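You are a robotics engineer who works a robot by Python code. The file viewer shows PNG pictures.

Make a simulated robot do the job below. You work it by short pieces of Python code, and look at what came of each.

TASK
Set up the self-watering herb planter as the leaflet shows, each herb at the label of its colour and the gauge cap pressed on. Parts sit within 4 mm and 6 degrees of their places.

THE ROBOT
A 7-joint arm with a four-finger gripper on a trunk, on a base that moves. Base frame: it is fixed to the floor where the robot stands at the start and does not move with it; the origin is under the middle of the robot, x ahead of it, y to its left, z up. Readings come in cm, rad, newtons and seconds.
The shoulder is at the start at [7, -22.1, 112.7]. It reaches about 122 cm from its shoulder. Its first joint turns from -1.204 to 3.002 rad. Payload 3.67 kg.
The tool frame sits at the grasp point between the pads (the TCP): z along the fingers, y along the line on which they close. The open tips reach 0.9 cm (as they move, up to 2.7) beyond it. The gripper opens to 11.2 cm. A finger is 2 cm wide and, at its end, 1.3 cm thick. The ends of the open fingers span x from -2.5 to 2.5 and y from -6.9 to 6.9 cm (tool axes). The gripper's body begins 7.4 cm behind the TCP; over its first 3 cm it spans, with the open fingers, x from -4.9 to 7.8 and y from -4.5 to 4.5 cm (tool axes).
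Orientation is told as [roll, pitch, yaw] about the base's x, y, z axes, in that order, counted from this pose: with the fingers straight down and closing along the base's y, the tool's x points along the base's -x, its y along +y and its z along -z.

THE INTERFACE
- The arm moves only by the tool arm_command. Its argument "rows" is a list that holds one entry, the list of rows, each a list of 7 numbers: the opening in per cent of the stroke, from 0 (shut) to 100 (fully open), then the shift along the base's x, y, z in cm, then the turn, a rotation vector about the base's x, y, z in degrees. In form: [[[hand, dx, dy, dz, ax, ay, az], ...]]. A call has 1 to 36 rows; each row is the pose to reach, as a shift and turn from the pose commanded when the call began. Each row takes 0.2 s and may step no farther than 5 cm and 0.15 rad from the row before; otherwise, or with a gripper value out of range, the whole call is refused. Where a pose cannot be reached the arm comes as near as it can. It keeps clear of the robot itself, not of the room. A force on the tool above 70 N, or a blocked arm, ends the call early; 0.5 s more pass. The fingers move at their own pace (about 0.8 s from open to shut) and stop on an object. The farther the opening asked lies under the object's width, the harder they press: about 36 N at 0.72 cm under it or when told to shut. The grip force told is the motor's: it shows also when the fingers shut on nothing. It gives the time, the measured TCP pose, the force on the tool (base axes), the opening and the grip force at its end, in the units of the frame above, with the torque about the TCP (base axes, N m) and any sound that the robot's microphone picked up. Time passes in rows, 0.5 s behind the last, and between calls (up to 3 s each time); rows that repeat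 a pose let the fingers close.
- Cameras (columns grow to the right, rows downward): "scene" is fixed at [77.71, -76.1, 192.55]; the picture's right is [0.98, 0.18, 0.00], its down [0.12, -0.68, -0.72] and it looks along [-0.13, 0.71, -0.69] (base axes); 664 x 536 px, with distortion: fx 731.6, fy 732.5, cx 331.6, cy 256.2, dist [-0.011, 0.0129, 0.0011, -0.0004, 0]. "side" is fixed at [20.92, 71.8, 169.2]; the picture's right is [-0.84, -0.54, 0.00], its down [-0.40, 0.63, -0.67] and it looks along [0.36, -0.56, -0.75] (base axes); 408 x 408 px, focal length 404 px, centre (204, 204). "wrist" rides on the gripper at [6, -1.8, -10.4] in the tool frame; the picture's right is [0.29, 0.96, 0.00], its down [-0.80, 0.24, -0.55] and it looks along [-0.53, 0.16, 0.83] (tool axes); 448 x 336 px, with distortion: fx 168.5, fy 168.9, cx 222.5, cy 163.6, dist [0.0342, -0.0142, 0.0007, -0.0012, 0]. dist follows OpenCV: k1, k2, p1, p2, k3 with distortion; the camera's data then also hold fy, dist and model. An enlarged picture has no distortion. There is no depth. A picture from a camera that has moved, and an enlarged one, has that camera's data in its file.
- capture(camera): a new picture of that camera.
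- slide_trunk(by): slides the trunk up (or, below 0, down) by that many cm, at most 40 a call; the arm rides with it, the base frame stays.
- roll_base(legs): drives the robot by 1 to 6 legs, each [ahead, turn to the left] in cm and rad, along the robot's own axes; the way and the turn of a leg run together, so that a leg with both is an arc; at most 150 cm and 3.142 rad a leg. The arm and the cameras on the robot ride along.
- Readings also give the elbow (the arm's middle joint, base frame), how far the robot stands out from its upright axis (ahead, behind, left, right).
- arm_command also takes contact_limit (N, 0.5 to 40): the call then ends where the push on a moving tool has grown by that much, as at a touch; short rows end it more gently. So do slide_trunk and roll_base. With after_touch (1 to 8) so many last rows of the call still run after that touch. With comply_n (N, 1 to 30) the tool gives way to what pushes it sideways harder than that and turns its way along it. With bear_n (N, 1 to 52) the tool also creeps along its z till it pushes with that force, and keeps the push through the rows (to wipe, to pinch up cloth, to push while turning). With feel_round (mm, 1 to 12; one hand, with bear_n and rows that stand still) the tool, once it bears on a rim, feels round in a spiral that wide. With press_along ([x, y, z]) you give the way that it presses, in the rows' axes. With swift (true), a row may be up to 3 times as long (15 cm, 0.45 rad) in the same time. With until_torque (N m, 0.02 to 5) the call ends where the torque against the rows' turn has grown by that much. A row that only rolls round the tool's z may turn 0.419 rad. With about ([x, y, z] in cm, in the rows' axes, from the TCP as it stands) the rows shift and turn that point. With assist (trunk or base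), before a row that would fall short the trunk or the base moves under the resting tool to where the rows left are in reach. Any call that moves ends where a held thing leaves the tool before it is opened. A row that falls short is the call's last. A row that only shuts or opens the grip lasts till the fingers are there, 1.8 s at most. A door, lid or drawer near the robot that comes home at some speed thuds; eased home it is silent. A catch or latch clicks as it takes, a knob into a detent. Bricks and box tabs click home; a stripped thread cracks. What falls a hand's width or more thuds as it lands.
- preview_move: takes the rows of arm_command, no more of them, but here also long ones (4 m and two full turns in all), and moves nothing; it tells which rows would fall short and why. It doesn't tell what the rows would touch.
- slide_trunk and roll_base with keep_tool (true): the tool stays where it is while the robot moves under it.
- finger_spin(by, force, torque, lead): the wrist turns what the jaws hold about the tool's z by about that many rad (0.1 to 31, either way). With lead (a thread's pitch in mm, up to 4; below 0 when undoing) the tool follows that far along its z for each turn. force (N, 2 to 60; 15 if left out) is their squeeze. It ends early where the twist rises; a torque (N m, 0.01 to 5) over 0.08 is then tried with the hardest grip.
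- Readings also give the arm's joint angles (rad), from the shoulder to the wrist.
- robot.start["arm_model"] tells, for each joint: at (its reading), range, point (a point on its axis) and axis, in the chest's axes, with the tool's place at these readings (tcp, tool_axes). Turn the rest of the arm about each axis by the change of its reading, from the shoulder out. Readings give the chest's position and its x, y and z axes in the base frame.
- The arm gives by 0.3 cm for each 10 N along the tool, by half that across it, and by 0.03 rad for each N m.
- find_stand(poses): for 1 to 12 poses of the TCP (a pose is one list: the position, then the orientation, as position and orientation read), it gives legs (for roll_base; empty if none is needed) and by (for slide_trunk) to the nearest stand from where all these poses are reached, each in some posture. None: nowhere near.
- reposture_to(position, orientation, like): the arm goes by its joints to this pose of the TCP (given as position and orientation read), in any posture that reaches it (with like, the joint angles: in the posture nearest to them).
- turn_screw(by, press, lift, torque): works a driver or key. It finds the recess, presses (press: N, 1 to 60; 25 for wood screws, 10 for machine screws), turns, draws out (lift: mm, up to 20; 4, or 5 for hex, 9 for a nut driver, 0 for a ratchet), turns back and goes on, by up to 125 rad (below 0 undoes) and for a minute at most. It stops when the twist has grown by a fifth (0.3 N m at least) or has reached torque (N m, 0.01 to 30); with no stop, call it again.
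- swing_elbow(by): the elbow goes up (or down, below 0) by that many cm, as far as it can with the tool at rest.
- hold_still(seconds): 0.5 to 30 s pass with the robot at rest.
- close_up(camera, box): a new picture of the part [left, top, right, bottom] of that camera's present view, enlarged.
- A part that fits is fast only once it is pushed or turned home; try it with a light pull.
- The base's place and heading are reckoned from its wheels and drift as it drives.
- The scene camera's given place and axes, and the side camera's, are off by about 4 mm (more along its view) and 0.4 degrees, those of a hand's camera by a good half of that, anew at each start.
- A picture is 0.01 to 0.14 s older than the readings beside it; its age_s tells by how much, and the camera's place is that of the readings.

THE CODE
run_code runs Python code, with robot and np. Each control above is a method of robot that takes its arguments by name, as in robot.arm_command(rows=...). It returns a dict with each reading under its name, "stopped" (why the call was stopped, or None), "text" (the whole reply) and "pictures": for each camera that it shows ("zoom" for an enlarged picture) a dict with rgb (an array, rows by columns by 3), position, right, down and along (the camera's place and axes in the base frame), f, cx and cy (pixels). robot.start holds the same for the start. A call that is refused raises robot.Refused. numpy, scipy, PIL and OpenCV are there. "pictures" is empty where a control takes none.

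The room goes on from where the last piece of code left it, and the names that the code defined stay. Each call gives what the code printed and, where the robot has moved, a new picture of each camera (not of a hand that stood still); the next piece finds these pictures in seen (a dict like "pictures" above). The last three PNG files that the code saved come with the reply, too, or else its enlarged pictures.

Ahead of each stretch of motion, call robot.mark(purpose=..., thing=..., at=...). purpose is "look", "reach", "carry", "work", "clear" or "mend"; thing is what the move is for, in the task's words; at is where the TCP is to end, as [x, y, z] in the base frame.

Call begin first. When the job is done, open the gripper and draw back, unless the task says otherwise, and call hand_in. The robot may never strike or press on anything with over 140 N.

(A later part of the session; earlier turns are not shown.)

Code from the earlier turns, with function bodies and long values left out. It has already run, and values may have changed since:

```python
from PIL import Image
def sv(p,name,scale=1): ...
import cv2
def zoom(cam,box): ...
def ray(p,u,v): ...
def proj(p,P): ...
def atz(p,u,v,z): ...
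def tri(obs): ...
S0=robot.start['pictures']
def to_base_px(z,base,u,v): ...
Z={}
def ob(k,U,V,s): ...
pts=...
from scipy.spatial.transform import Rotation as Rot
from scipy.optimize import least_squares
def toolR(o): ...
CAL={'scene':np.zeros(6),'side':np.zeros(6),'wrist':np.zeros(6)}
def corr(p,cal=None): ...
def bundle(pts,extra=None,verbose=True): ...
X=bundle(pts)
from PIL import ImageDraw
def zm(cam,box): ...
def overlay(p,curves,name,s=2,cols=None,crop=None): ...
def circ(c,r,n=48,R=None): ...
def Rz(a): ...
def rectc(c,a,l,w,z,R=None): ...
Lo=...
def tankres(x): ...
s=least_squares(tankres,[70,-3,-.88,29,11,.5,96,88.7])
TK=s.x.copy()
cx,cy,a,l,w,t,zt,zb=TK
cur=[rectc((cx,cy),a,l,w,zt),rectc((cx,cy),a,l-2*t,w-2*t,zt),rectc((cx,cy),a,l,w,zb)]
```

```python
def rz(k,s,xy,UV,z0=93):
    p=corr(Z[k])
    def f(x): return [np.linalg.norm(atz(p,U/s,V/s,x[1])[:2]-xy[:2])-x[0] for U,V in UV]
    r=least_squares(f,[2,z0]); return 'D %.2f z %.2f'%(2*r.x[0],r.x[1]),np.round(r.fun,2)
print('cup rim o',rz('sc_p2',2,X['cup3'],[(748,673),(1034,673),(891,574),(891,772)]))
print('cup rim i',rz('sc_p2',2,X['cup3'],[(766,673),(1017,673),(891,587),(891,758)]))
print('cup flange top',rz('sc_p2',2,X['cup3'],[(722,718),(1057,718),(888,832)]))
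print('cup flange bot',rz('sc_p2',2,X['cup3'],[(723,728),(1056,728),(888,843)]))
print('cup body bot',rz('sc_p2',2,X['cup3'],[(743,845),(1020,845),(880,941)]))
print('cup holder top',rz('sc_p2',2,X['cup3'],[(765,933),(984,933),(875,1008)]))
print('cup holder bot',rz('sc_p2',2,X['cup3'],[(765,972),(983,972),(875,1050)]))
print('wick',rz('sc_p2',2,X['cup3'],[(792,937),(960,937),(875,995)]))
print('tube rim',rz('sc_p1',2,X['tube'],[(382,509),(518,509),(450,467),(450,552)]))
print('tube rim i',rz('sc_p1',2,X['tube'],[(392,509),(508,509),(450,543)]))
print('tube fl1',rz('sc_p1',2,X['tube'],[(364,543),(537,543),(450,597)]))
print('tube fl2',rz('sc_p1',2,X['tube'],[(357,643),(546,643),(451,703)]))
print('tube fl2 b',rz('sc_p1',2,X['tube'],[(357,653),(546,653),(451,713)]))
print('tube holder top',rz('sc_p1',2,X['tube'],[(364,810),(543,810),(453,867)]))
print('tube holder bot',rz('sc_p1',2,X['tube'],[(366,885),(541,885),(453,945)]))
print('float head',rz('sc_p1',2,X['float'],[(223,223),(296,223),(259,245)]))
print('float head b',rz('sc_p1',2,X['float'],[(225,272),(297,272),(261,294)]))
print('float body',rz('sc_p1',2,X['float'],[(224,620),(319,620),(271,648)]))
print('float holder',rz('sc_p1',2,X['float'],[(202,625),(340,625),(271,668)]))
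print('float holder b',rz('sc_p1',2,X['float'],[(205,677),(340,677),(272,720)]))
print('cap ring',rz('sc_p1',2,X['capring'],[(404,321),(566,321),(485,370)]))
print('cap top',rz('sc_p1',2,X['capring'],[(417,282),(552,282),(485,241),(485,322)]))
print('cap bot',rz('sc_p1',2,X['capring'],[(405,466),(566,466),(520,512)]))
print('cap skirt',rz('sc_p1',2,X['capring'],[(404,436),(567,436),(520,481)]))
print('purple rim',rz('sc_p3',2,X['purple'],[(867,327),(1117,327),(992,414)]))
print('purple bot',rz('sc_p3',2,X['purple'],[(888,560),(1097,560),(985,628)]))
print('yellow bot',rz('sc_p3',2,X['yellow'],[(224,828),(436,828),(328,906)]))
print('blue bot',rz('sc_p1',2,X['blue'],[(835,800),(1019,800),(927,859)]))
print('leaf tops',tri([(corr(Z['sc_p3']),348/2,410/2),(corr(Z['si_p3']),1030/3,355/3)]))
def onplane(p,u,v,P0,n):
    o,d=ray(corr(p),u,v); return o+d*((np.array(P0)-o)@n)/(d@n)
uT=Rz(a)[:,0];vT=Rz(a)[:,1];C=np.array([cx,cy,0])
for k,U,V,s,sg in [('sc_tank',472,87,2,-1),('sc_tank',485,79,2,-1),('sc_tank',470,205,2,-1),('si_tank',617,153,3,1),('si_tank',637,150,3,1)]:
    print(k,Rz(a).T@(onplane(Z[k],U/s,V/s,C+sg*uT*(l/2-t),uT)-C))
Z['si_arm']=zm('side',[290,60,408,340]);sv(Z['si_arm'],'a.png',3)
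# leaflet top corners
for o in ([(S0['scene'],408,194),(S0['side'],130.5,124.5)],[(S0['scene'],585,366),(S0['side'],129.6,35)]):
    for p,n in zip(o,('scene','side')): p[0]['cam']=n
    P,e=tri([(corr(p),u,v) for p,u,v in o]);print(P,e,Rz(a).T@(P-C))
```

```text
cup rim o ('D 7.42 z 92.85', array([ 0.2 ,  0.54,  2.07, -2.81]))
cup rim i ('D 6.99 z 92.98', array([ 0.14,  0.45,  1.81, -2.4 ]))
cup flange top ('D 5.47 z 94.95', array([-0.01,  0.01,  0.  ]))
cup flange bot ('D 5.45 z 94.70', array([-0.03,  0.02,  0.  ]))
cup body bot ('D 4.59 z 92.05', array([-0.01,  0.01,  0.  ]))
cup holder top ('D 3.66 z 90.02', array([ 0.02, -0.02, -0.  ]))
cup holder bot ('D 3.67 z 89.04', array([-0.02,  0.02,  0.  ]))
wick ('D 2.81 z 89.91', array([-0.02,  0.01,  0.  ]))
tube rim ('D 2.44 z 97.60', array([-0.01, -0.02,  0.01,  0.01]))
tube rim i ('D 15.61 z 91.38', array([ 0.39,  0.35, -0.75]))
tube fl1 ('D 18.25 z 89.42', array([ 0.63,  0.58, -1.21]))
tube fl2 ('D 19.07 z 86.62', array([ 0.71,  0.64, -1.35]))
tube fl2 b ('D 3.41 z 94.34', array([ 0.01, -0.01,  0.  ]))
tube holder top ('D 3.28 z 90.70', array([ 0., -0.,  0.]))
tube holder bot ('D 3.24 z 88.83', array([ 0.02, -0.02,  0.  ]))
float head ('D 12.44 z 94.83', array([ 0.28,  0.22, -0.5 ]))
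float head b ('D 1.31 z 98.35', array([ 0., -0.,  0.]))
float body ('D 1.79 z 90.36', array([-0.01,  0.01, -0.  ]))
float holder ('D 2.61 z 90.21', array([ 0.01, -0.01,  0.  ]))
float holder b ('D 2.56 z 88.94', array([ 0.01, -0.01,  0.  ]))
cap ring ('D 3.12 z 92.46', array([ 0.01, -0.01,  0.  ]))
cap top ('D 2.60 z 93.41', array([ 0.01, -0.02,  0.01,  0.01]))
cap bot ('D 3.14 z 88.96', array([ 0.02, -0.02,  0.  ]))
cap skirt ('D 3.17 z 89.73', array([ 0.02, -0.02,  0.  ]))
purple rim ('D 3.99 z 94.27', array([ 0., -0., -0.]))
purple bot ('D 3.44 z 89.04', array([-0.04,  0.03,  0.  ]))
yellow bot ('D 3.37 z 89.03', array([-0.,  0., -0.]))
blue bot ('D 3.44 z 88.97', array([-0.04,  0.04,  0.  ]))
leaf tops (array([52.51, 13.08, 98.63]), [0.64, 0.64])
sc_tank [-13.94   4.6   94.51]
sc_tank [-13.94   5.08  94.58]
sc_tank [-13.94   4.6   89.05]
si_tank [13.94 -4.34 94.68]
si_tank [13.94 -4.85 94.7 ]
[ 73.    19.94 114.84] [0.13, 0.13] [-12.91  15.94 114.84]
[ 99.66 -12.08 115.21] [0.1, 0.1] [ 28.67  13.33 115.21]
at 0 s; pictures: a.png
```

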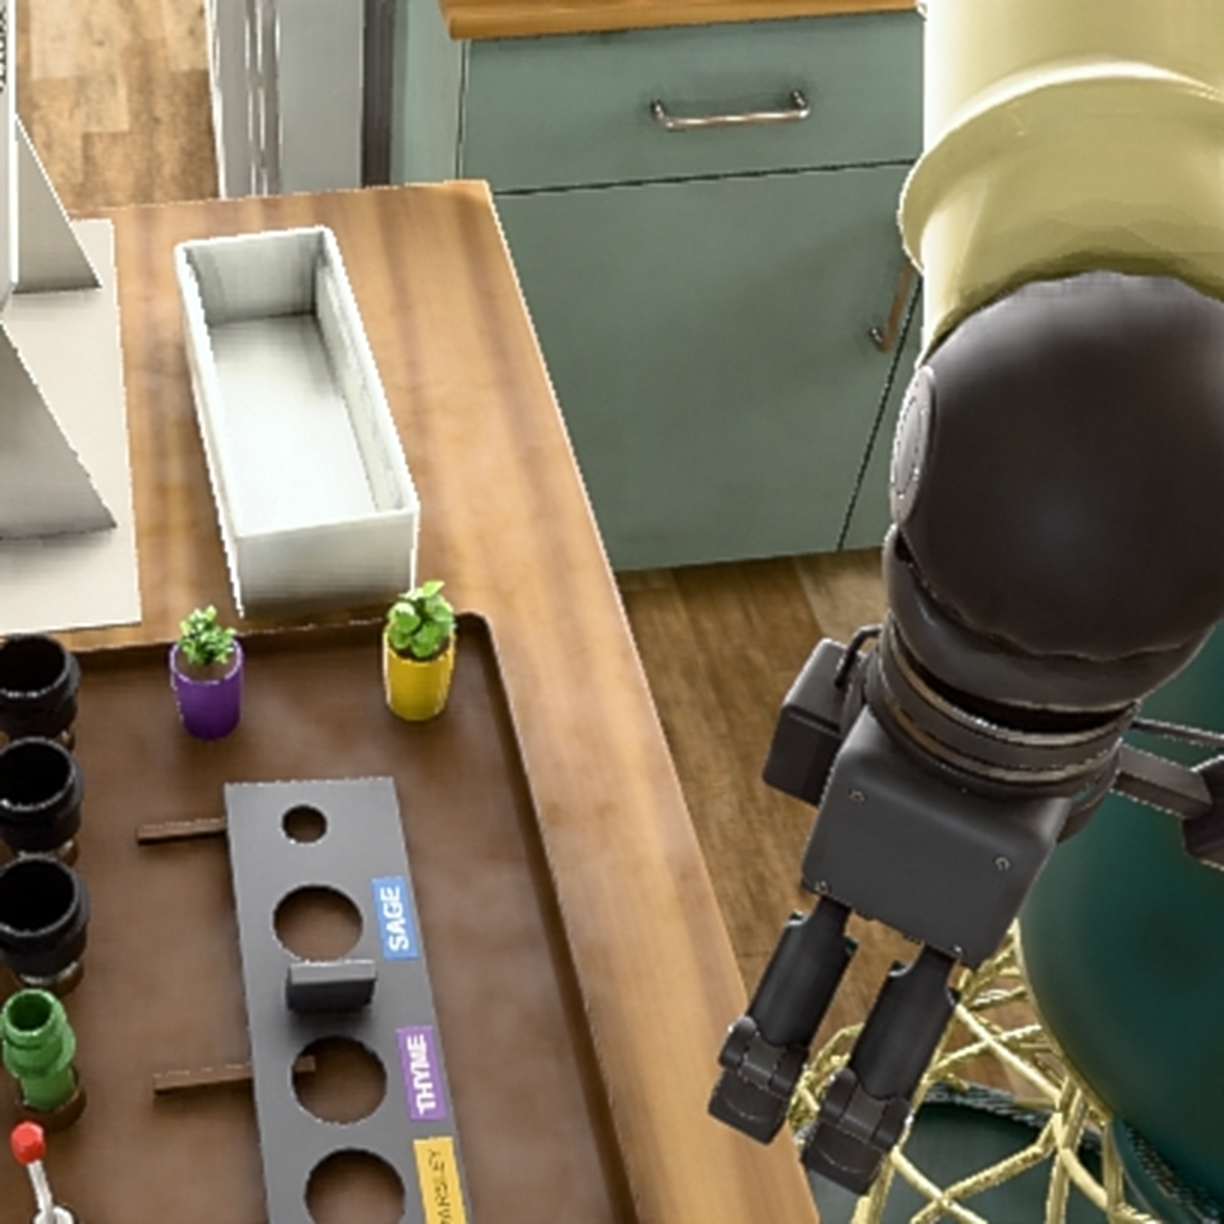

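```python
from scipy.spatial.transform import Slerp
# deck frame from the fitted points
def deckframe(X):
    ks=['dA','dB','dC','P1','P2','P3','P4','T1','T3','S1','S2','S3','S4']
    P=np.array([X[k] for k in ks]);m=P.mean(0);n=np.linalg.svd(P-m)[2][2];n*=np.sign(n[2])
    u=(X['dC']-X['dB'])/np.linalg.norm(X['dC']-X['dB'])+ (X['S4']-X['P1'])/np.linalg.norm(X['S4']-X['P1'])
    u-=n*(u@n);u/=np.linalg.norm(u);v=np.cross(n,u)
    c=(X['dA']+X['dC'])/2;c-=n*((c-m)@n)
    return c,np.stack([u,v,n],1)
dc,dR=deckframe(X);print(dc,dR,Rot.from_matrix(dR).as_euler('xyz',degrees=True))
DL={k:dR.T@(X[k]-dc) for k in X if k[0] in 'dPTShk'}
for k,v in DL.items(): print(k,v)
class St: pass
st=St();st.p=np.array([21.72,38.27,120.0]);st.R=np.eye(3);st.g=100.;st.log=[]
def blend(P,rad):
    P=[np.array(p,float) for p in P];out=[P[0]]
    for i in range(1,len(P)-1):
        a,b,c=P[i-1],P[i],P[i+1];r=rad[i-1] if hasattr(rad,'__len__') else rad
        r1,r2=(r if hasattr(r,'__len__') else (r,r))
        la,lc=np.linalg.norm(a-b),np.linalg.norm(c-b)
        d1=min(r1,la*(1 if i==1 else .5));d2=min(r2,lc*(1 if i==len(P)-2 else .5))
        p0=b+(a-b)/la*d1;p2=b+(c-b)/lc*d2
        for t in np.linspace(0,1,20): out.append((1-t)**2*p0+2*t*(1-t)*b+t*t*p2)
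    out.append(P[-1]);return np.array(out)
def plan(P,R=None,g=None,rad=6,vmax=4.5,acc=1.3,dec=1.0,rs=(0,1),gs=(0,1)):
    R=st.R if R is None else R; g=st.g if g is None else g
    Q=blend([st.p]+list(P),rad);s=np.r_[0,np.cumsum(np.linalg.norm(np.diff(Q,axis=0),axis=1))];Lp=s[-1]
    rv=Rot.from_matrix(R@st.R.T).as_rotvec();ang=np.linalg.norm(rv)
    sm=lambda x,sp:(lambda t:0.5*t+0.5*t*t*(3-2*t))(np.clip((x-sp[0])/(sp[1]-sp[0]),0,1))
    f=np.linspace(0,1,600)
    if Lp<1e-6: Lp=1e-6
    vv=np.minimum.reduce([np.full_like(f,vmax),np.sqrt(2*acc*np.maximum(f*Lp,1e-3)),np.sqrt(2*dec*np.maximum((1-f)*Lp,1e-3))])
    dt=np.maximum(np.diff(f)*Lp/((vv[1:]+vv[:-1])/2),np.diff(sm(f,rs))*ang/0.14)
    T=np.r_[0,np.cumsum(dt)];n=max(1,int(np.ceil(T[-1])))
    ff=np.interp(np.linspace(0,T[-1],n+1)[1:],T,f);rows=[]
    for x in ff:
        p=np.array([np.interp(x*Lp,s,Q[:,i]) for i in range(3)])
        rows.append([float(st.g+(g-st.g)*sm(x,gs))]+[float(a) for a in p-st.p]+[float(a) for a in np.degrees(rv*sm(x,rs))])
    return rows
def show(r):
    print('t',r['clock'],'pos',r['position'],'cmd',st.p,'ori',np.degrees(r['orientation']),'F',r['ft_force'],'T',r['wrist_torque'],'w',r['gripper_width'],'gf',r['gripper_force'],'stop',r['stopped'])
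    ex=[l for l in r['text'].split('\n') if not any(l.startswith(k) for k in ('clock','position','orientation','ft_force','wrist_torque','gripper_','trunk travel','robot x','stands out','chest axes'))]
    print('  ',' | '.join(ex))
def run(rows,**kw):
    r=robot.arm_command(rows=[rows],**kw);st.last=r;st.log.append(r)
    if r['stopped'] is None and 'bear_n' not in kw and 'comply_n' not in kw:
        st.p=st.p+np.array(rows[-1][1:4]);st.R=Rot.from_rotvec(np.radians(rows[-1][4:])).as_matrix()@st.R
    else:
        st.p=np.array(r['position'],float)
    st.g=rows[-1][0];show(r);return r
def pct(w): return float(np.clip(w/11.2*100,0,100))
Rdeck=dR@Rz(np.pi/2)   # hand attitude (counted from fingers-down) closing along the deck's length
hc=(X['k1']+X['k2']+X['k3']+X['k4'])/4
print('handle top',hc,dR.T@(hc-dc))
def prev(p,R):
    rv=np.degrees(Rot.from_matrix(R@st.R.T).as_rotvec())
    print(np.array(p),robot.preview_move(rows=[[[50.]+[float(x) for x in np.array(p)-st.p]+[float(x) for x in rv]]])['text'])
prev(hc+dR[:,2]*.6,Rdeck);prev([70.3,-.4,98],Rz(a+np.pi/2))
for k in ('cup1','cup3','float','capring','blue','yellow'): prev(X[k]+[0,0,1.5],Rz(a))
prev([78,-8,99],Rz(a));prev([63,8,98],Rz(a))
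```

```text
[45.15 33.19 89.81] [[ 0.64  0.77 -0.08]
 [-0.77  0.63 -0.05]
 [ 0.01  0.09  1.  ]] [  5.37  -0.58 -50.43]
dA [-13.76  -4.75  -0.05]
dB [-13.72   4.76   0.  ]
dC [13.76  4.75 -0.03]
P1 [-13.04  -4.39   0.  ]
P2 [-13.02  -2.58   0.02]
P3 [-7.97 -2.6   0.03]
P4 [-7.99 -4.41 -0.02]
T1 [-7.   -4.38  0.02]
T3 [-1.97 -2.6   0.01]
S1 [ 2.04 -4.37 -0.01]
S2 [ 2.04 -2.6   0.03]
S3 [ 7.02 -2.6   0.02]
S4 [ 7.06 -4.38 -0.01]
h1 [-10.55   0.61  -0.03]
h2 [-4.54  0.61 -0.04]
h3 [ 4.49  0.61 -0.06]
h4 [10.8   0.6  -0.04]
k1 [ 0.51 -1.52  2.5 ]
k2 [0.53 2.71 2.54]
k3 [-0.42  2.72  2.54]
k4 [-0.43 -1.53  2.49]
handle top [45.44 33.41 92.38] [0.05 0.6  2.52]
[45.39 33.37 92.97] every row is in reach
[70.3 -0.4 98. ] every row is in reach
[59.07 39.47 97.38] every row is in reach
[68.69 27.93 97.41] every row is in reach
[ 49.75  50.62 101.16] would fall short: row 1 (row 1: joint 2 at its end (1 is at the shoulder); short by 1.6 cm and 0.035 rad; no clear posture reaches the last pose from here; it does with the tool turned by [0.192, 0.175, 0.0] rad about the base axes; with assist the robot looks for a place from which the rows are in reach)
[52.58 57.73 93.97] would fall short: row 1 (row 1: joint 2 at its end (1 is at the shoulder); short by 20.6 cm and 0.384 rad; no clear posture reaches the last pose from here; it does with the tool turned by [0.524, -0.017, 0.0] rad about the base axes; with assist the robot looks for a place from which the rows are in reach)
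[62.46 49.11 95.78] every row is in reach
[52.34 13.42 95.76] every row is in reach
[78 -8 99] every row is in reach
[63  8 98] every row is in reach
at 0 s; pictures: scene, wrist, side
```

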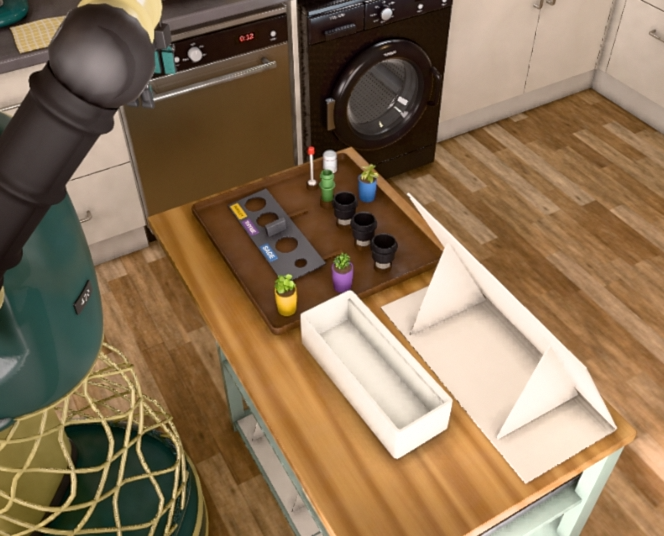

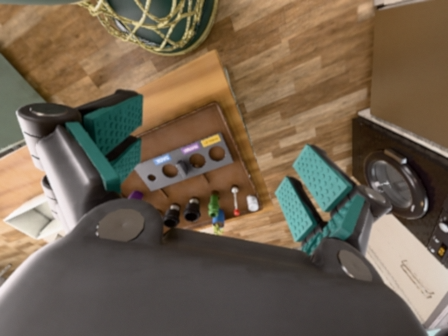

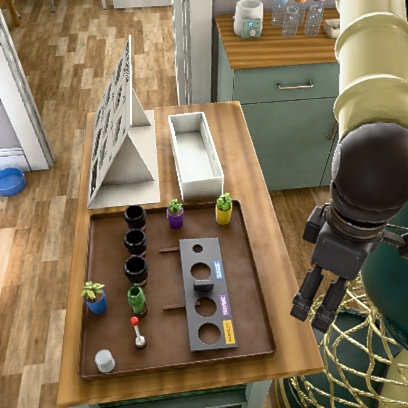

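```python
def pose(p,R): return [float(x) for x in p]+[float(x) for x in Rot.from_matrix(R).as_euler('xyz')]
allp=[pose(hc+dR[:,2]*.6,Rdeck),pose([70.3,-.4,98],Rz(a+np.pi/2))]+[pose(X[k]+[0,0,dz],Rz(a)) for k,dz in (('cup1',1.5),('float',1.5),('float',9),('capring',1),('capring',14),('blue',1.5),('yellow',1.5))]+[pose([78,-8,99],Rz(a)),pose([78,-8,113],Rz(a)),pose([63,8,98],Rz(a))]
r=robot.find_stand(poses=allp);print(r['text'])
for yaw in (-90,-46,0,45,90,135):
    print(yaw);prev(X['capring']+[0,0,1],Rz(np.radians(yaw)))
```

```text
legs: [[0.0, -1.571], [-15.0, 0.0], [0.0, 1.571]]
by: 0.0
-90
[52.58 57.73 93.47] would fall short: row 1 (row 1: joint 2 at its end (1 is at the shoulder); short by 21.0 cm and 0.733 rad; no clear posture reaches the last pose from here; it does with the tool turned by [0.524, 0.0, 0.0] rad about the base axes; with assist the robot looks for a place from which the rows are in reach)
-46
[52.58 57.73 93.47] would fall short: row 1 (row 1: joint 2 at its end (1 is at the shoulder); short by 21.0 cm and 0.367 rad; no clear posture reaches the last pose from here; it does with the tool turned by [0.524, -0.017, 0.0] rad about the base axes; with assist the robot looks for a place from which the rows are in reach)
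0
[52.58 57.73 93.47] would fall short: row 1 (row 1: joint 2 at its end (1 is at the shoulder); short by 21.0 cm and 0.0 rad; no clear posture reaches the last pose from here; it does with the tool turned by [0.524, 0.0, 0.0] rad about the base axes; with assist the robot looks for a place from which the rows are in reach)
45
[52.58 57.73 93.47] would fall short: row 1 (row 1: joint 2 at its end (1 is at the shoulder); short by 21.0 cm and 0.367 rad; no clear posture reaches the last pose from here; it does with the tool turned by [0.524, 0.0, 0.0] rad about the base axes; with assist the robot looks for a place from which the rows are in reach)
90
[52.58 57.73 93.47] would fall short: row 1 (row 1: joint 2 at its end (1 is at the shoulder); short by 21.0 cm and 0.733 rad; no clear posture reaches the last pose from here; it does with the tool turned by [0.524, 0.0, 0.0] rad about the base axes; with assist the robot looks for a place from which the rows are in reach)
135
[52.58 57.73 93.47] would fall short: row 1 (row 1: joint 2 at its end (1 is at the shoulder); short by 20.7 cm and 1.082 rad; no clear posture reaches the last pose from here; it does with the tool turned by [0.524, 0.0, 0.0] rad about the base axes; with assist the robot looks for a place from which the rows are in reach)
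at 0 s; pictures: scene, wrist, side
```

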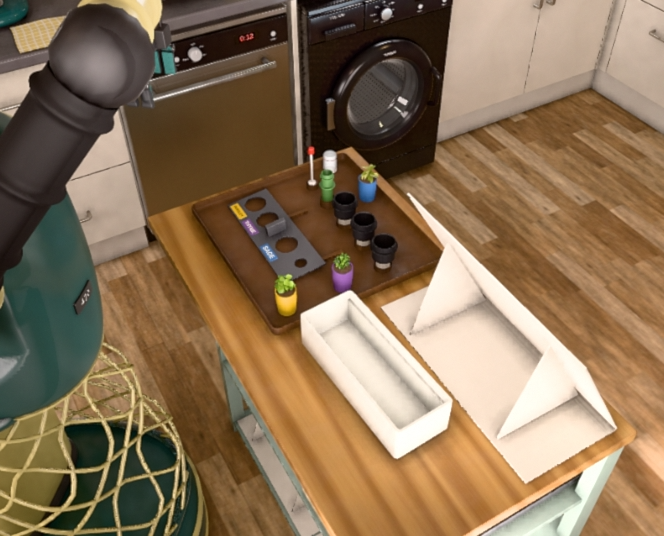

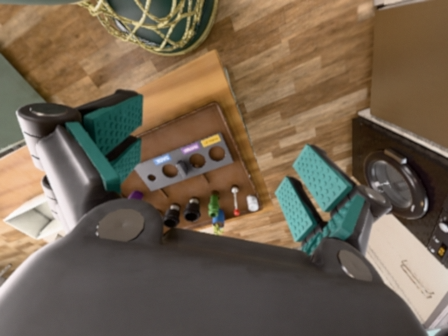

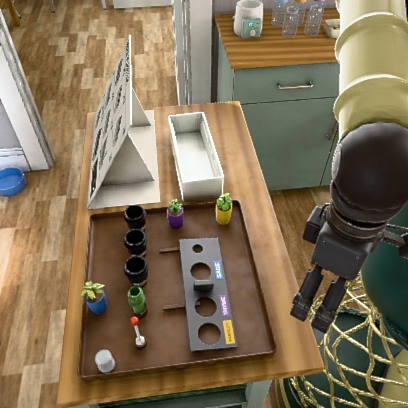

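```python
for th in (0.25,0.35,0.5,0.65):
    Rt=Rz(-th)
    ps=[pose(Rt@np.array(p[:3]),Rt@Rot.from_euler('xyz',p[3:]).as_matrix()) for p in allp]
    print(th,robot.find_stand(poses=ps)['text'].replace('\n',' '))
    for p in (ps[5],ps[6],ps[9],ps[10],ps[1]):
        prev(p[:3],Rot.from_euler('xyz',p[3:]).as_matrix())
# table edge nearest the robot
for u,v in ((149,217),(326,535)): print(atz(corr(S0['scene']),u,v,88.8))
E=[atz(corr(S0['scene']),u,v,88.8)[:2] for u,v in ((149,217),(326,535))];d=(E[1]-E[0])/np.linalg.norm(E[1]-E[0]);print('edge dist',abs(E[0][0]*d[1]-E[0][1]*d[0]))
```

```text
0.25 legs: [[0.0, 0.785], [10.61, 0.0], [0.0, -0.785]] by: 0.0
[65.23 42.92 93.47] every row is in reach
[ 65.23  42.92 106.47] every row is in reach
[ 73.6  -27.05  99.  ] every row is in reach
[ 73.6  -27.05 113.  ] every row is in reach
[ 68.02 -17.78  98.  ] every row is in reach
0.35 legs: [[7.5, 0.0]] by: 0.0
[69.19 36.2  93.47] every row is in reach
[ 69.19  36.2  106.47] every row is in reach
[ 70.53 -34.26  99.  ] every row is in reach
[ 70.53 -34.26 113.  ] every row is in reach
[ 65.9  -24.48  98.  ] every row is in reach
0.5 legs: [[0.0, -1.571], [-7.5, 0.0], [0.0, 1.571]] by: 0.0
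[73.82 25.45 93.47] every row is in reach
[ 73.82  25.45 106.47] every row is in reach
[ 64.62 -44.42  99.  ] every row is in reach
[ 64.62 -44.42 113.  ] every row is in reach
[ 61.5  -34.05  98.  ] every row is in reach
0.65 legs: [] by: 0.0
[76.8  14.13 93.47] every row is in reach
[ 76.8   14.13 106.47] every row is in reach
[ 57.25 -53.57  99.  ] every row is in reach
[ 57.25 -53.57 113.  ] every row is in reach
[ 55.72 -42.86  98.  ] every row is in reach
[16.93 34.52 88.8 ]
[ 67.67 -28.54  88.8 ]
edge dist 34.829055166912035
at 0 s; pictures: scene, wrist, side
```

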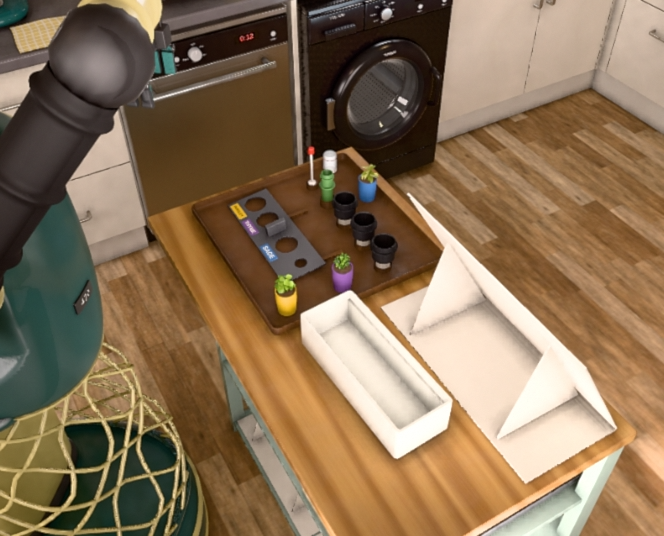

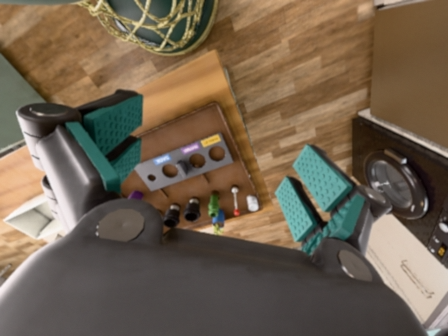

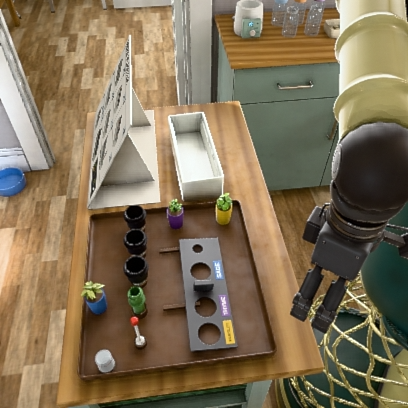

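```python
for k in Z: Z[k]['old']=True
robot.mark(purpose='reach',thing='planter deck',at=[21.7,38.3,120.0])
r=robot.roll_base(legs=[[0.0,0.65]],keep_tool=True);print(r['text']);st.last=r
```

```text
clock: 6.2
position: [21.61, 38.25, 119.95]
orientation: [0.001, 0.002, -0.003]
ft_force: [-0.4, -0.2, 0.0]
wrist_torque: [-0.01, 0.03, 0.0]
gripper_width: 11.19
gripper_force: 0.0
joint angles: [2.456, 0.215, 1.417, 2.019, 2.402, 1.299, -0.874]
elbow: [49.91, 0.81, 152.14]
trunk travel left (down, up): [-57.6, 26.4]
robot x, y, heading: [0.19, 0.02, 0.651]
stands out: [49.3, 28.0, 30.0, 37.5]
chest position: [0.1, 0.01, 112.8]
chest axes: [[0.7958, 0.6056, 0.0], [-0.6056, 0.7958, 0.0], [0.0, 0.0001, 1.0]]
at 6 s; pictures: scene, wrist, side
```

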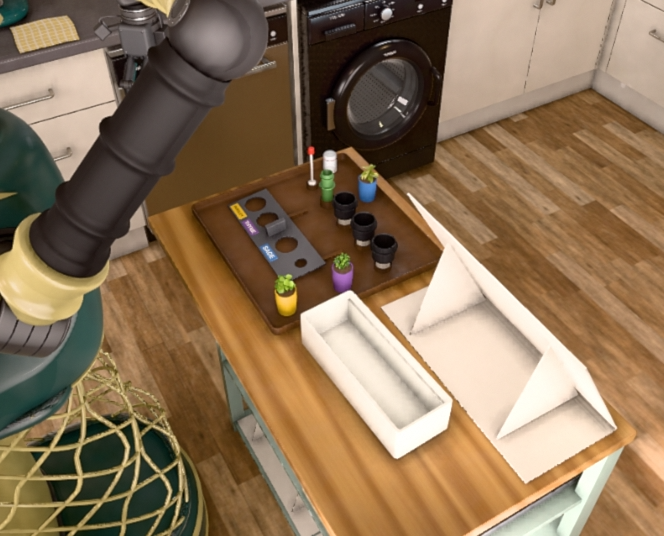

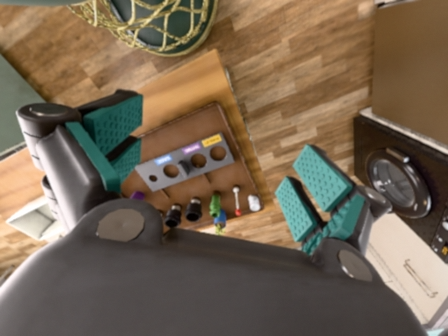

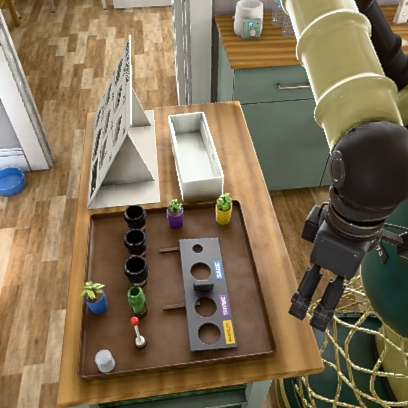

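```python
st.n=1;STOP={1:st.last}
def zm(cam,box):
    z=zoom(cam,box); z['cam']=cam; z['stop']=st.n; return z
for k in Z:
    if Z[k]['cam']=='wrist': Z[k]['stop']=0
Z['w1_deck']=zm('wrist',[125,120,245,210]);Z['w1_parts']=zm('wrist',[150,165,270,255])
def camtool(p,r):
    R=toolR(r['orientation']); return R.T@(np.array(p['position'])-r['position']), R.T@np.array(p['along'])
print(camtool(Z['wr_deck'],robot.start),camtool(Z['w1_deck'],st.last))
CAL['G']=np.zeros(3)
def corr(p,cal=None):
    cal=CAL if cal is None else cal
    c=cal[p['cam']].copy()
    if p['cam']=='wrist' and ('s',p.get('stop')) in cal: c=c+cal[('s',p['stop'])]
    R=np.array([p['right'],p['down'],p['along']],float).T
    U,_,Vt=np.linalg.svd(R);R=U@Vt
    pos=np.array(p['position'],float)+R@c[:3]
    R2=R@Rot.from_rotvec(c[3:]).as_matrix()
    if p['cam']!='wrist' or p.get('stop')==0:
        G=cal['G'];pos=Rz(G[2])@pos+[G[0],G[1],0];R2=Rz(G[2])@R2
    q=dict(p);q['position']=pos
    q['right'],q['down'],q['along']=R2.T
    return q
def warp(ref,p,P0,R,half=1.2,n=49):
    g=np.linspace(-half,half,n);uu,vv=np.meshgrid(g,g)
    P=P0+uu.reshape(-1,1)*R[:,0]+vv.reshape(-1,1)*R[:,1]
    uv=proj(corr(ref),P)-.5
    return cv2.remap(ref['rgb'].astype('f4'),uv[:,0].reshape(n,n).astype('f4'),uv[:,1].reshape(n,n).astype('f4'),cv2.INTER_CUBIC)
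def match(ref,p,P0,R,half=0.7,srch=1.0,res=0.025):
    n=int(round(half/res));m=int(round((half+srch)/res))
    T=warp(ref,None,P0,R,n*res,2*n+1);I=warp(p,None,P0,R,m*res,2*m+1)
    f=lambda A:cv2.GaussianBlur(A,(0,0),2)
    c=cv2.matchTemplate(f(I),f(T),cv2.TM_CCOEFF_NORMED);j,i=np.unravel_index(c.argmax(),c.shape)
    if min(i,j)==0 or max(i,j)==c.shape[0]-1: return None,0
    di=.5*(c[j,i-1]-c[j,i+1])/(c[j,i-1]-2*c[j,i]+c[j,i+1]);dj=.5*(c[j-1,i]-c[j+1,i])/(c[j-1,i]-2*c[j,i]+c[j+1,i])
    d=(np.array([i+di,j+dj])-(m-n))*res
    return proj(corr(p),P0+R[:,:2]@d)[0],c.max(),d
for k in ['P1','P2','P3','P4','T1','T3','S1','S2','S3','S4']:
    print(k,match(Z['wr_deck'],Z['w1_deck'],X[k],dR))
```

```text
(array([  5.88,  -1.97, -10.24]), array([-0.53,  0.16,  0.83])) (array([  6.  ,  -1.78, -10.27]), array([-0.53,  0.16,  0.83]))
P1 (array([348.51,  52.31]), np.float32(0.9965346), array([-0.46, -0.07]))
P2 (array([358.43,  75.1 ]), np.float32(0.9973389), array([-0.47, -0.07]))
P3 (array([294.56, 100.07]), np.float32(0.99917406), array([-0.45, -0.05]))
P4 (array([283.84,  78.19]), np.float32(0.99835664), array([-0.45, -0.05]))
T1 (array([271.98,  83.64]), np.float32(0.9973257), array([-0.46, -0.04]))
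T3 (array([222.93, 128.47]), np.float32(0.9987943), array([-0.46, -0.03]))
S1 (array([164.84, 126.95]), np.float32(0.9976474), array([-0.44, -0.01]))
S2 (array([176.96, 146.8 ]), np.float32(0.9984604), array([-0.45,  0.  ]))
S3 (array([122.17, 168.4 ]), np.float32(0.9977013), array([-0.46,  0.01]))
S4 (array([109.1 , 149.55]), np.float32(0.99777967), array([-0.45,  0.01]))
at 6 s; pictures: 087_zoom.png, 088_zoom.png
```

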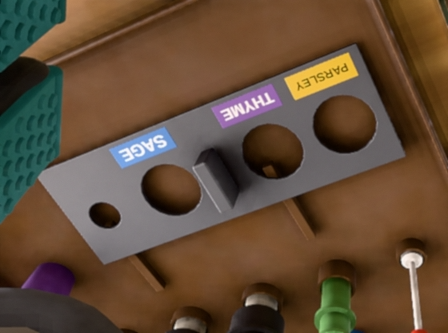

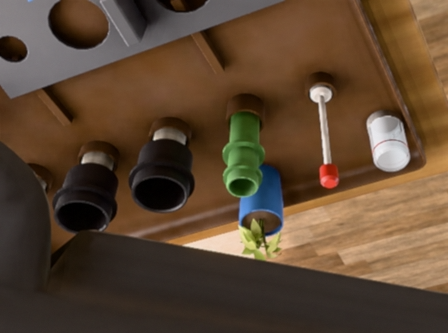

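```python
LAB=['P1','P2','P3','P4','T1','T3','S1','S2','S3','S4']
def addmatch(key,ref='si_deck',keys=LAB,**kw):
    for k in keys:
        uv=proj(corr(Z[key]),X[k])[0];h,w_=Z[key]['rgb'].shape[:2]
        if not(10<uv[0]<w_-10 and 10<uv[1]<h-10): continue
        m=match(Z[ref],Z[key],X[k],dR,**kw)
        if m[0] is not None and m[1]>.9:
            # carry the reference's own residual over
            pts[k]=[o for o in pts[k] if o[0] is not Z[key]]+[(Z[key],m[0][0],m[0][1])];print(k,round(float(m[1]),3),m[2],end='; ')
    print()
addmatch('w1_deck','wr_deck')
def bundle(pts,extra=None,verbose=False,sp=.05,sr=.07):
    keys=list(pts)
    stops=sorted({p['stop'] for k in keys for p,u,v in pts[k] if p['cam']=='wrist'})
    names=['scene','side','wrist']+[('s',s) for s in stops]
    X0=np.array([X[k] if k in X else tri([(corr(p),u,v) for p,u,v in pts[k]])[0] for k in keys])
    pics={}
    for i,k in enumerate(keys):
        for p,u,v in pts[k]: pics.setdefault(id(p),[p,[],[]]);pics[id(p)][1].append(i);pics[id(p)][2].append([u,v])
    nc=6*len(names)+3
    def unp(x):
        cal={n:x[6*i:6*i+6] for i,n in enumerate(names)};cal['G']=x[nc-3:nc];return cal,x[nc:].reshape(-1,3)
    def res(x):
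        cal,P=unp(x);r=[]
        for p,ii,uv in pics.values(): r.append(((proj(corr(p,cal),P[ii])-uv)/0.6).ravel())
        for n,s in (('scene',1),('side',1),('wrist',.6)):
            r+=[cal[n][:3]/(s*np.array([.3,.3,.5])),cal[n][3:]/(s*np.radians(.3))]
        for n in names[3:]: r+=[cal[n][:3]/sp,cal[n][3:]/np.radians(sr)]
        r.append(cal['G']/[.3,.3,.015])
        if extra: r.append(np.array(extra(cal,dict(zip(keys,P)))))
        return np.concatenate(r)
    x0=np.concatenate([CAL.get(n,np.zeros(6)) for n in names]+[CAL['G'],X0.ravel()])
    s=least_squares(res,x0,loss='soft_l1',f_scale=2,x_scale='jac')
    cal,P=unp(s.x);CAL.update(cal);X.update(dict(zip(keys,P)))
    for n in names: print(n,CAL[n][:3],np.degrees(CAL[n][3:]))
    print('G',CAL['G'][:2],np.degrees(CAL['G'][2]),'rms',np.sqrt(np.mean(s.fun**2)))
    for k in keys:
        e=[round(float(np.linalg.norm(proj(corr(p),X[k])[0]-[u,v])),1) for p,u,v in pts[k]]
        if verbose or max(e)>1.5: print(k,X[k],e)
bundle(pts)
dc,dR=deckframe(X);hc=(X['k1']+X['k2']+X['k3']+X['k4'])/4;print(dc,hc,Rot.from_matrix(dR).as_euler('xyz',degrees=True))
st.p=np.array([21.63,38.25,119.97]);st.R=Rot.from_euler('xyz',[0,0,-0.002]).as_matrix()
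Rdeck=dR@Rz(np.pi/2);nD=dR[:,2]
pre=hc+nD*6.5
rows=plan([pre+nD*7,pre],Rdeck,pct(5.0),rad=[(15,6)],rs=(0,.85),gs=(0,.8))
print(len(rows),robot.preview_move(rows=[rows])['text'])
robot.mark(purpose='reach',thing='planter deck',at=[float(x) for x in hc+nD*.7])
r=run(rows);st.n+=1;STOP[st.n]=r
```

```text
P1 0.997 [-0.46 -0.07]; P2 0.997 [-0.47 -0.07]; P3 0.999 [-0.45 -0.05]; P4 0.998 [-0.45 -0.05]; T1 0.997 [-0.46 -0.04]; T3 0.999 [-0.46 -0.03]; S1 0.998 [-0.44 -0.01]; S2 0.998 [-0.45  0.  ]; S3 0.998 [-0.46  0.01]; S4 0.998 [-0.45  0.01]; 
scene [-0.17  0.03 -0.11] [-0.12 -0.24  0.12]
side [ 0.17  0.13 -0.27] [ 0.03 -0.14  0.09]
wrist [-0.03  0.12  0.21] [ 0.08  0.06 -0.01]
('s', 0) [0.   0.01 0.  ] [0.01 0.01 0.  ]
('s', 1) [-0.   -0.    0.01] [-0.   -0.   -0.01]
G [-0.14  0.12] 0.27785003942823083 rms 0.38408417378585635
[44.85 33.55 89.8 ] [45.13 33.76 92.36] [  5.36  -0.58 -50.16]
12 every row is in reach
t 8.9 pos [44.69, 33.52, 98.62] cmd [44.63 33.42 98.84] ori [-0.63 -5.33 39.82] F [0.1, -1.1, -0.9] T [-0.04, -0.02, 0.0] w 4.99 gf 0.1 stop None
   joint angles: [2.122, 0.531, 1.166, 2.194, 1.81, 1.227, -1.648] | elbow: [65.25, -7.78, 135.92] | joints allow a turn about the tool's z of: [5.411, -1.396] | chest position: [-0.02, -0.08, 112.68]
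at 9 s; pictures: scene, wrist, side
```

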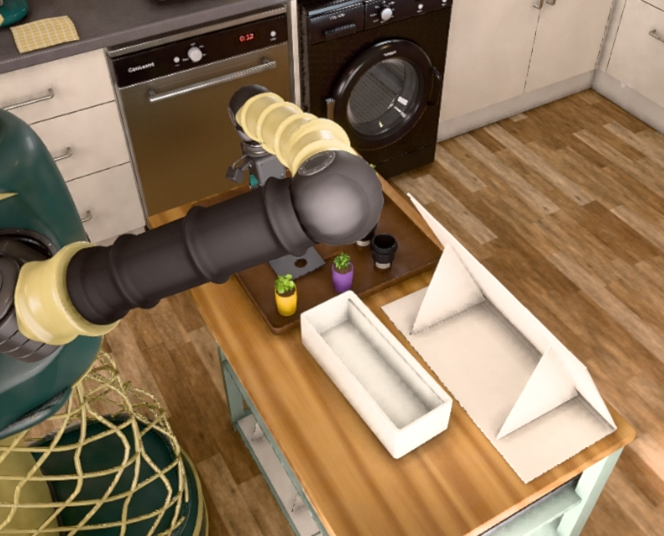

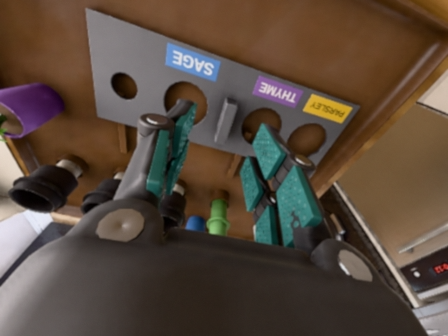

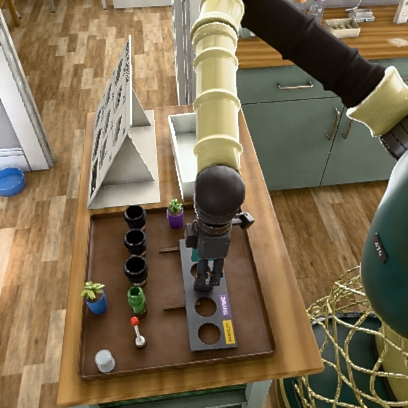

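```python
Z['w2_a']=zm('wrist',[75,0,245,128]);Z['w2_b']=zm('wrist',[205,55,375,183]);Z['w2_f']=zm('wrist',[140,85,320,220])
Z['si2_f']=zm('side',[175,235,243,303])
print(camtool(Z['w2_a'],st.last))
addmatch('w2_a');addmatch('w2_b')
bundle(pts)
dc,dR=deckframe(X);hc=(X['k1']+X['k2']+X['k3']+X['k4'])/4;print(dc,hc,Rot.from_matrix(dR).as_euler('xyz',degrees=True))
def toolpts(P,p=None,R=None):
    p=st.p if p is None else p;R=st.R if R is None else R
    return p+np.array(P,float)@(R@np.diag([-1,1,-1.])).T
def padcurves(w,tip=2.65,p=None,R=None):
    return [toolpts([[x0,sy*w/2,tip-3.6],[x0,sy*w/2,tip],[x0+2,sy*w/2,tip],[x0+2,sy*w/2,tip-3.6]],p,R) for sy in(-1,1) for x0 in(-2.5,.5)]
pc=padcurves(4.99,p=np.array(st.last['position']),R=Rot.from_euler('xyz',st.last['orientation']).as_matrix())
hcur=[np.array([X[k] for k in('k1','k2','k3','k4','k1')])]
overlay(Z['w2_f'],pc+hcur,'a.png',3);overlay(Z['si2_f'],pc+hcur,'b.png',3)
```

```text
(array([  6.12,  -2.07, -10.34]), array([-0.53,  0.16,  0.83]))
S1 0.991 [-0.12  0.08]; S2 0.978 [-0.1  0.1]; S3 0.988 [-0.07  0.09]; S4 0.992 [-0.09  0.08]; 
P1 0.986 [-0.23  0.1 ]; P2 0.982 [-0.21  0.12]; P3 0.989 [-0.16  0.1 ]; P4 0.99 [-0.2  0.1]; T1 0.983 [-0.17  0.08]; T3 0.988 [-0.14  0.11]; S1 0.967 [-0.11  0.07]; S2 0.978 [-0.1  0.1]; 
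scene [-0.18 -0.04  0.12] [-0.07 -0.29  0.12]
side [ 0.24  0.09 -0.31] [-0.   -0.15  0.06]
wrist [0.03 0.07 0.12] [ 0.02  0.09 -0.03]
('s', 0) [ 0.    0.02 -0.01] [0.01 0.01 0.01]
('s', 1) [0.   0.01 0.  ] [-0.01  0.    0.01]
('s', 2) [-0.   -0.02  0.01] [ 0.01  0.   -0.02]
G [-0.16  0.16] 0.24532848351564526 rms 0.38186603318522333
[44.73 33.62 89.99] [45.01 33.84 92.54] [  5.37  -0.53 -50.16]
at 9 s; pictures: a.png, b.png
```

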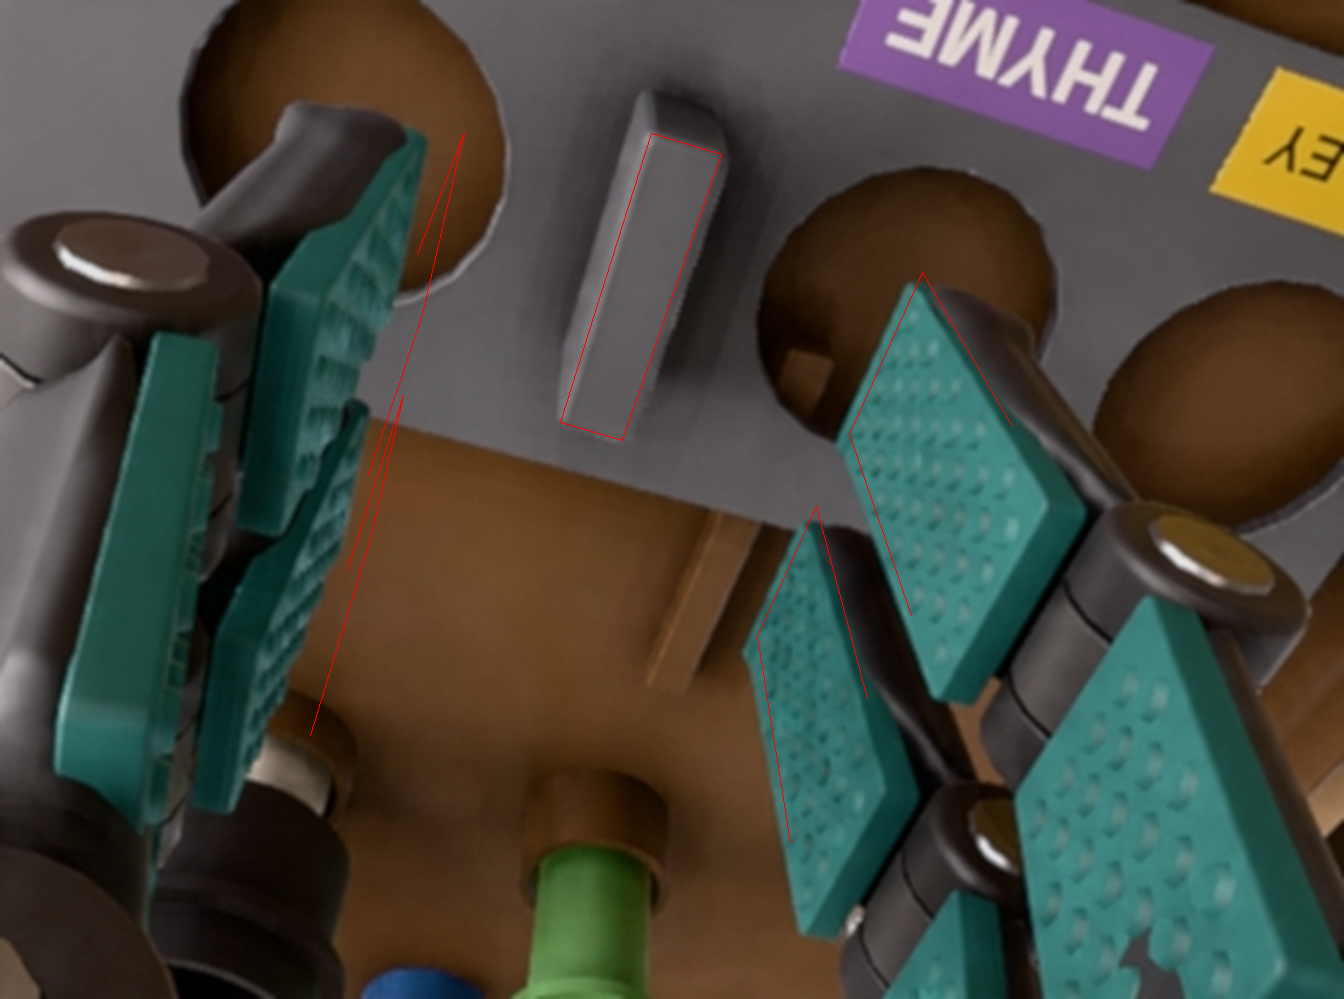

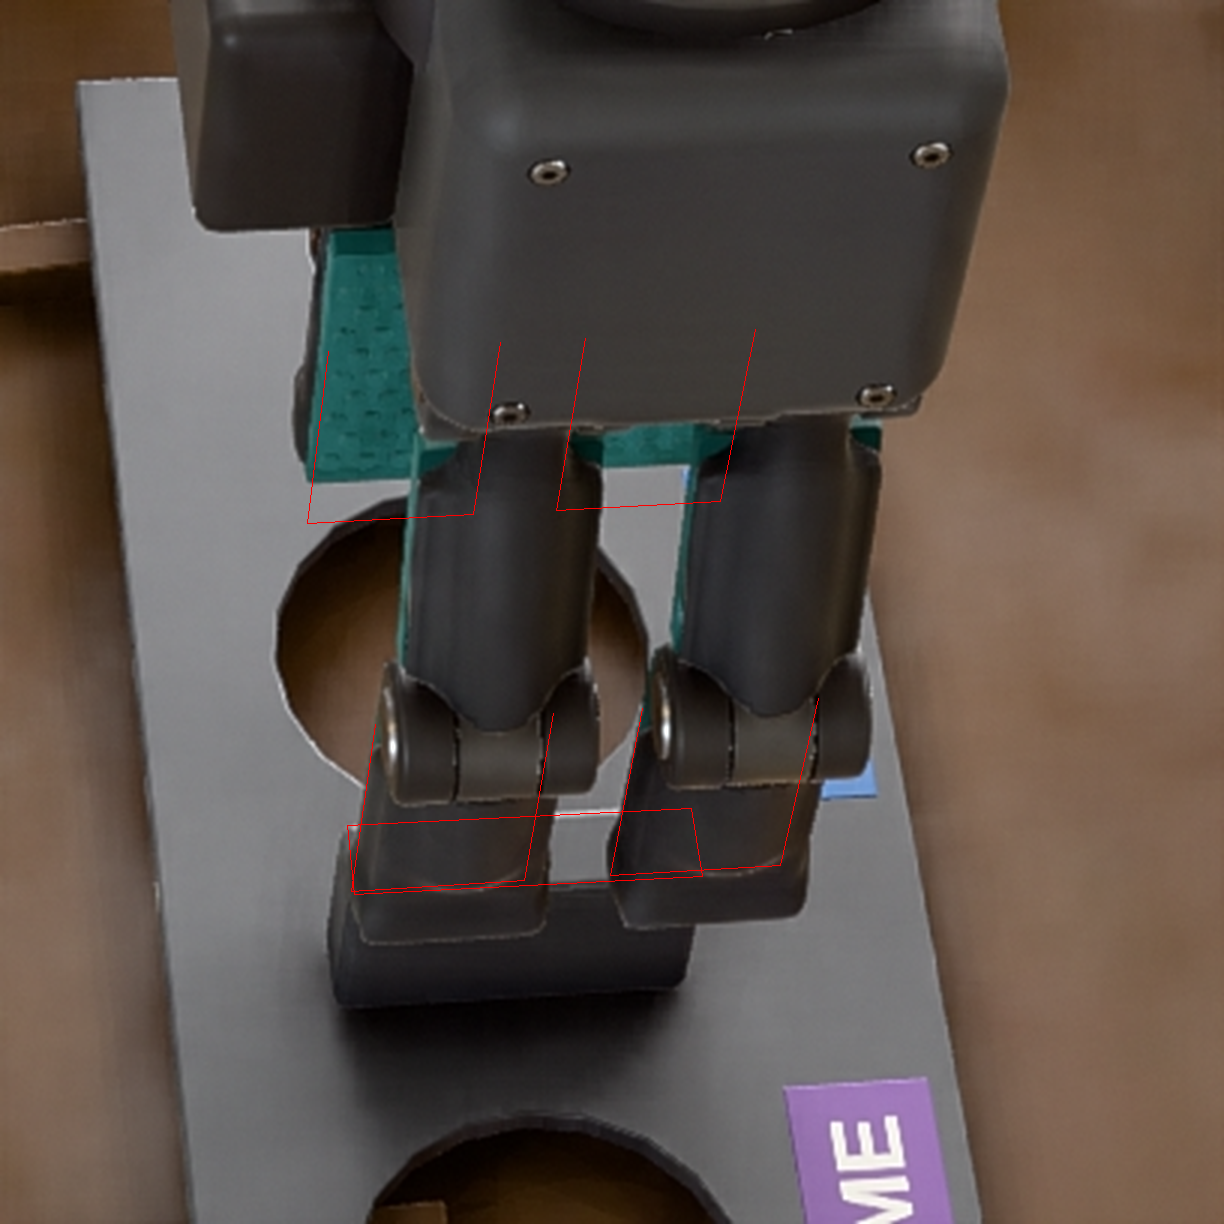

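```python
Z['w2_fl']=zm('wrist',[135,95,235,205]);Z['w2_fr']=zm('wrist',[225,115,325,225])
sv(Z['w2_fl'],'a.png',3);sv(Z['w2_fr'],'b.png',3)
for k in ('wr_deck','w1_deck','w2_a'):
    p=Z[k];r=STOP.get(p['stop'],robot.start);Rc=np.array([p['right'],p['down'],p['along']]).T
    print(np.round(toolR(r['orientation']).T@Rc,4).tolist(),p['position'])
print(seen['wrist']['position'],[robot.capture(camera='wrist')['pictures']['wrist']['position'] for i in range(2)])
```

```text
[[0.2892, -0.7972, -0.5301], [0.9572, 0.2415, 0.1594], [0.0009, -0.5535, 0.8329]] [ 15.75  36.28 130.16]
[[0.2879, -0.7977, -0.53], [0.9577, 0.2408, 0.1578], [0.0018, -0.553, 0.8332]] [ 15.63  36.48 130.23]
[[0.2896, -0.7964, -0.5309], [0.9571, 0.2407, 0.1612], [-0.0006, -0.5548, 0.832]] [ 40.52  27.5  108.37]
[ 40.52  27.5  108.37] [array([ 40.52,  27.5 , 108.37]), array([ 40.52,  27.5 , 108.37])]
at 9 s; pictures: a.png, b.png
```

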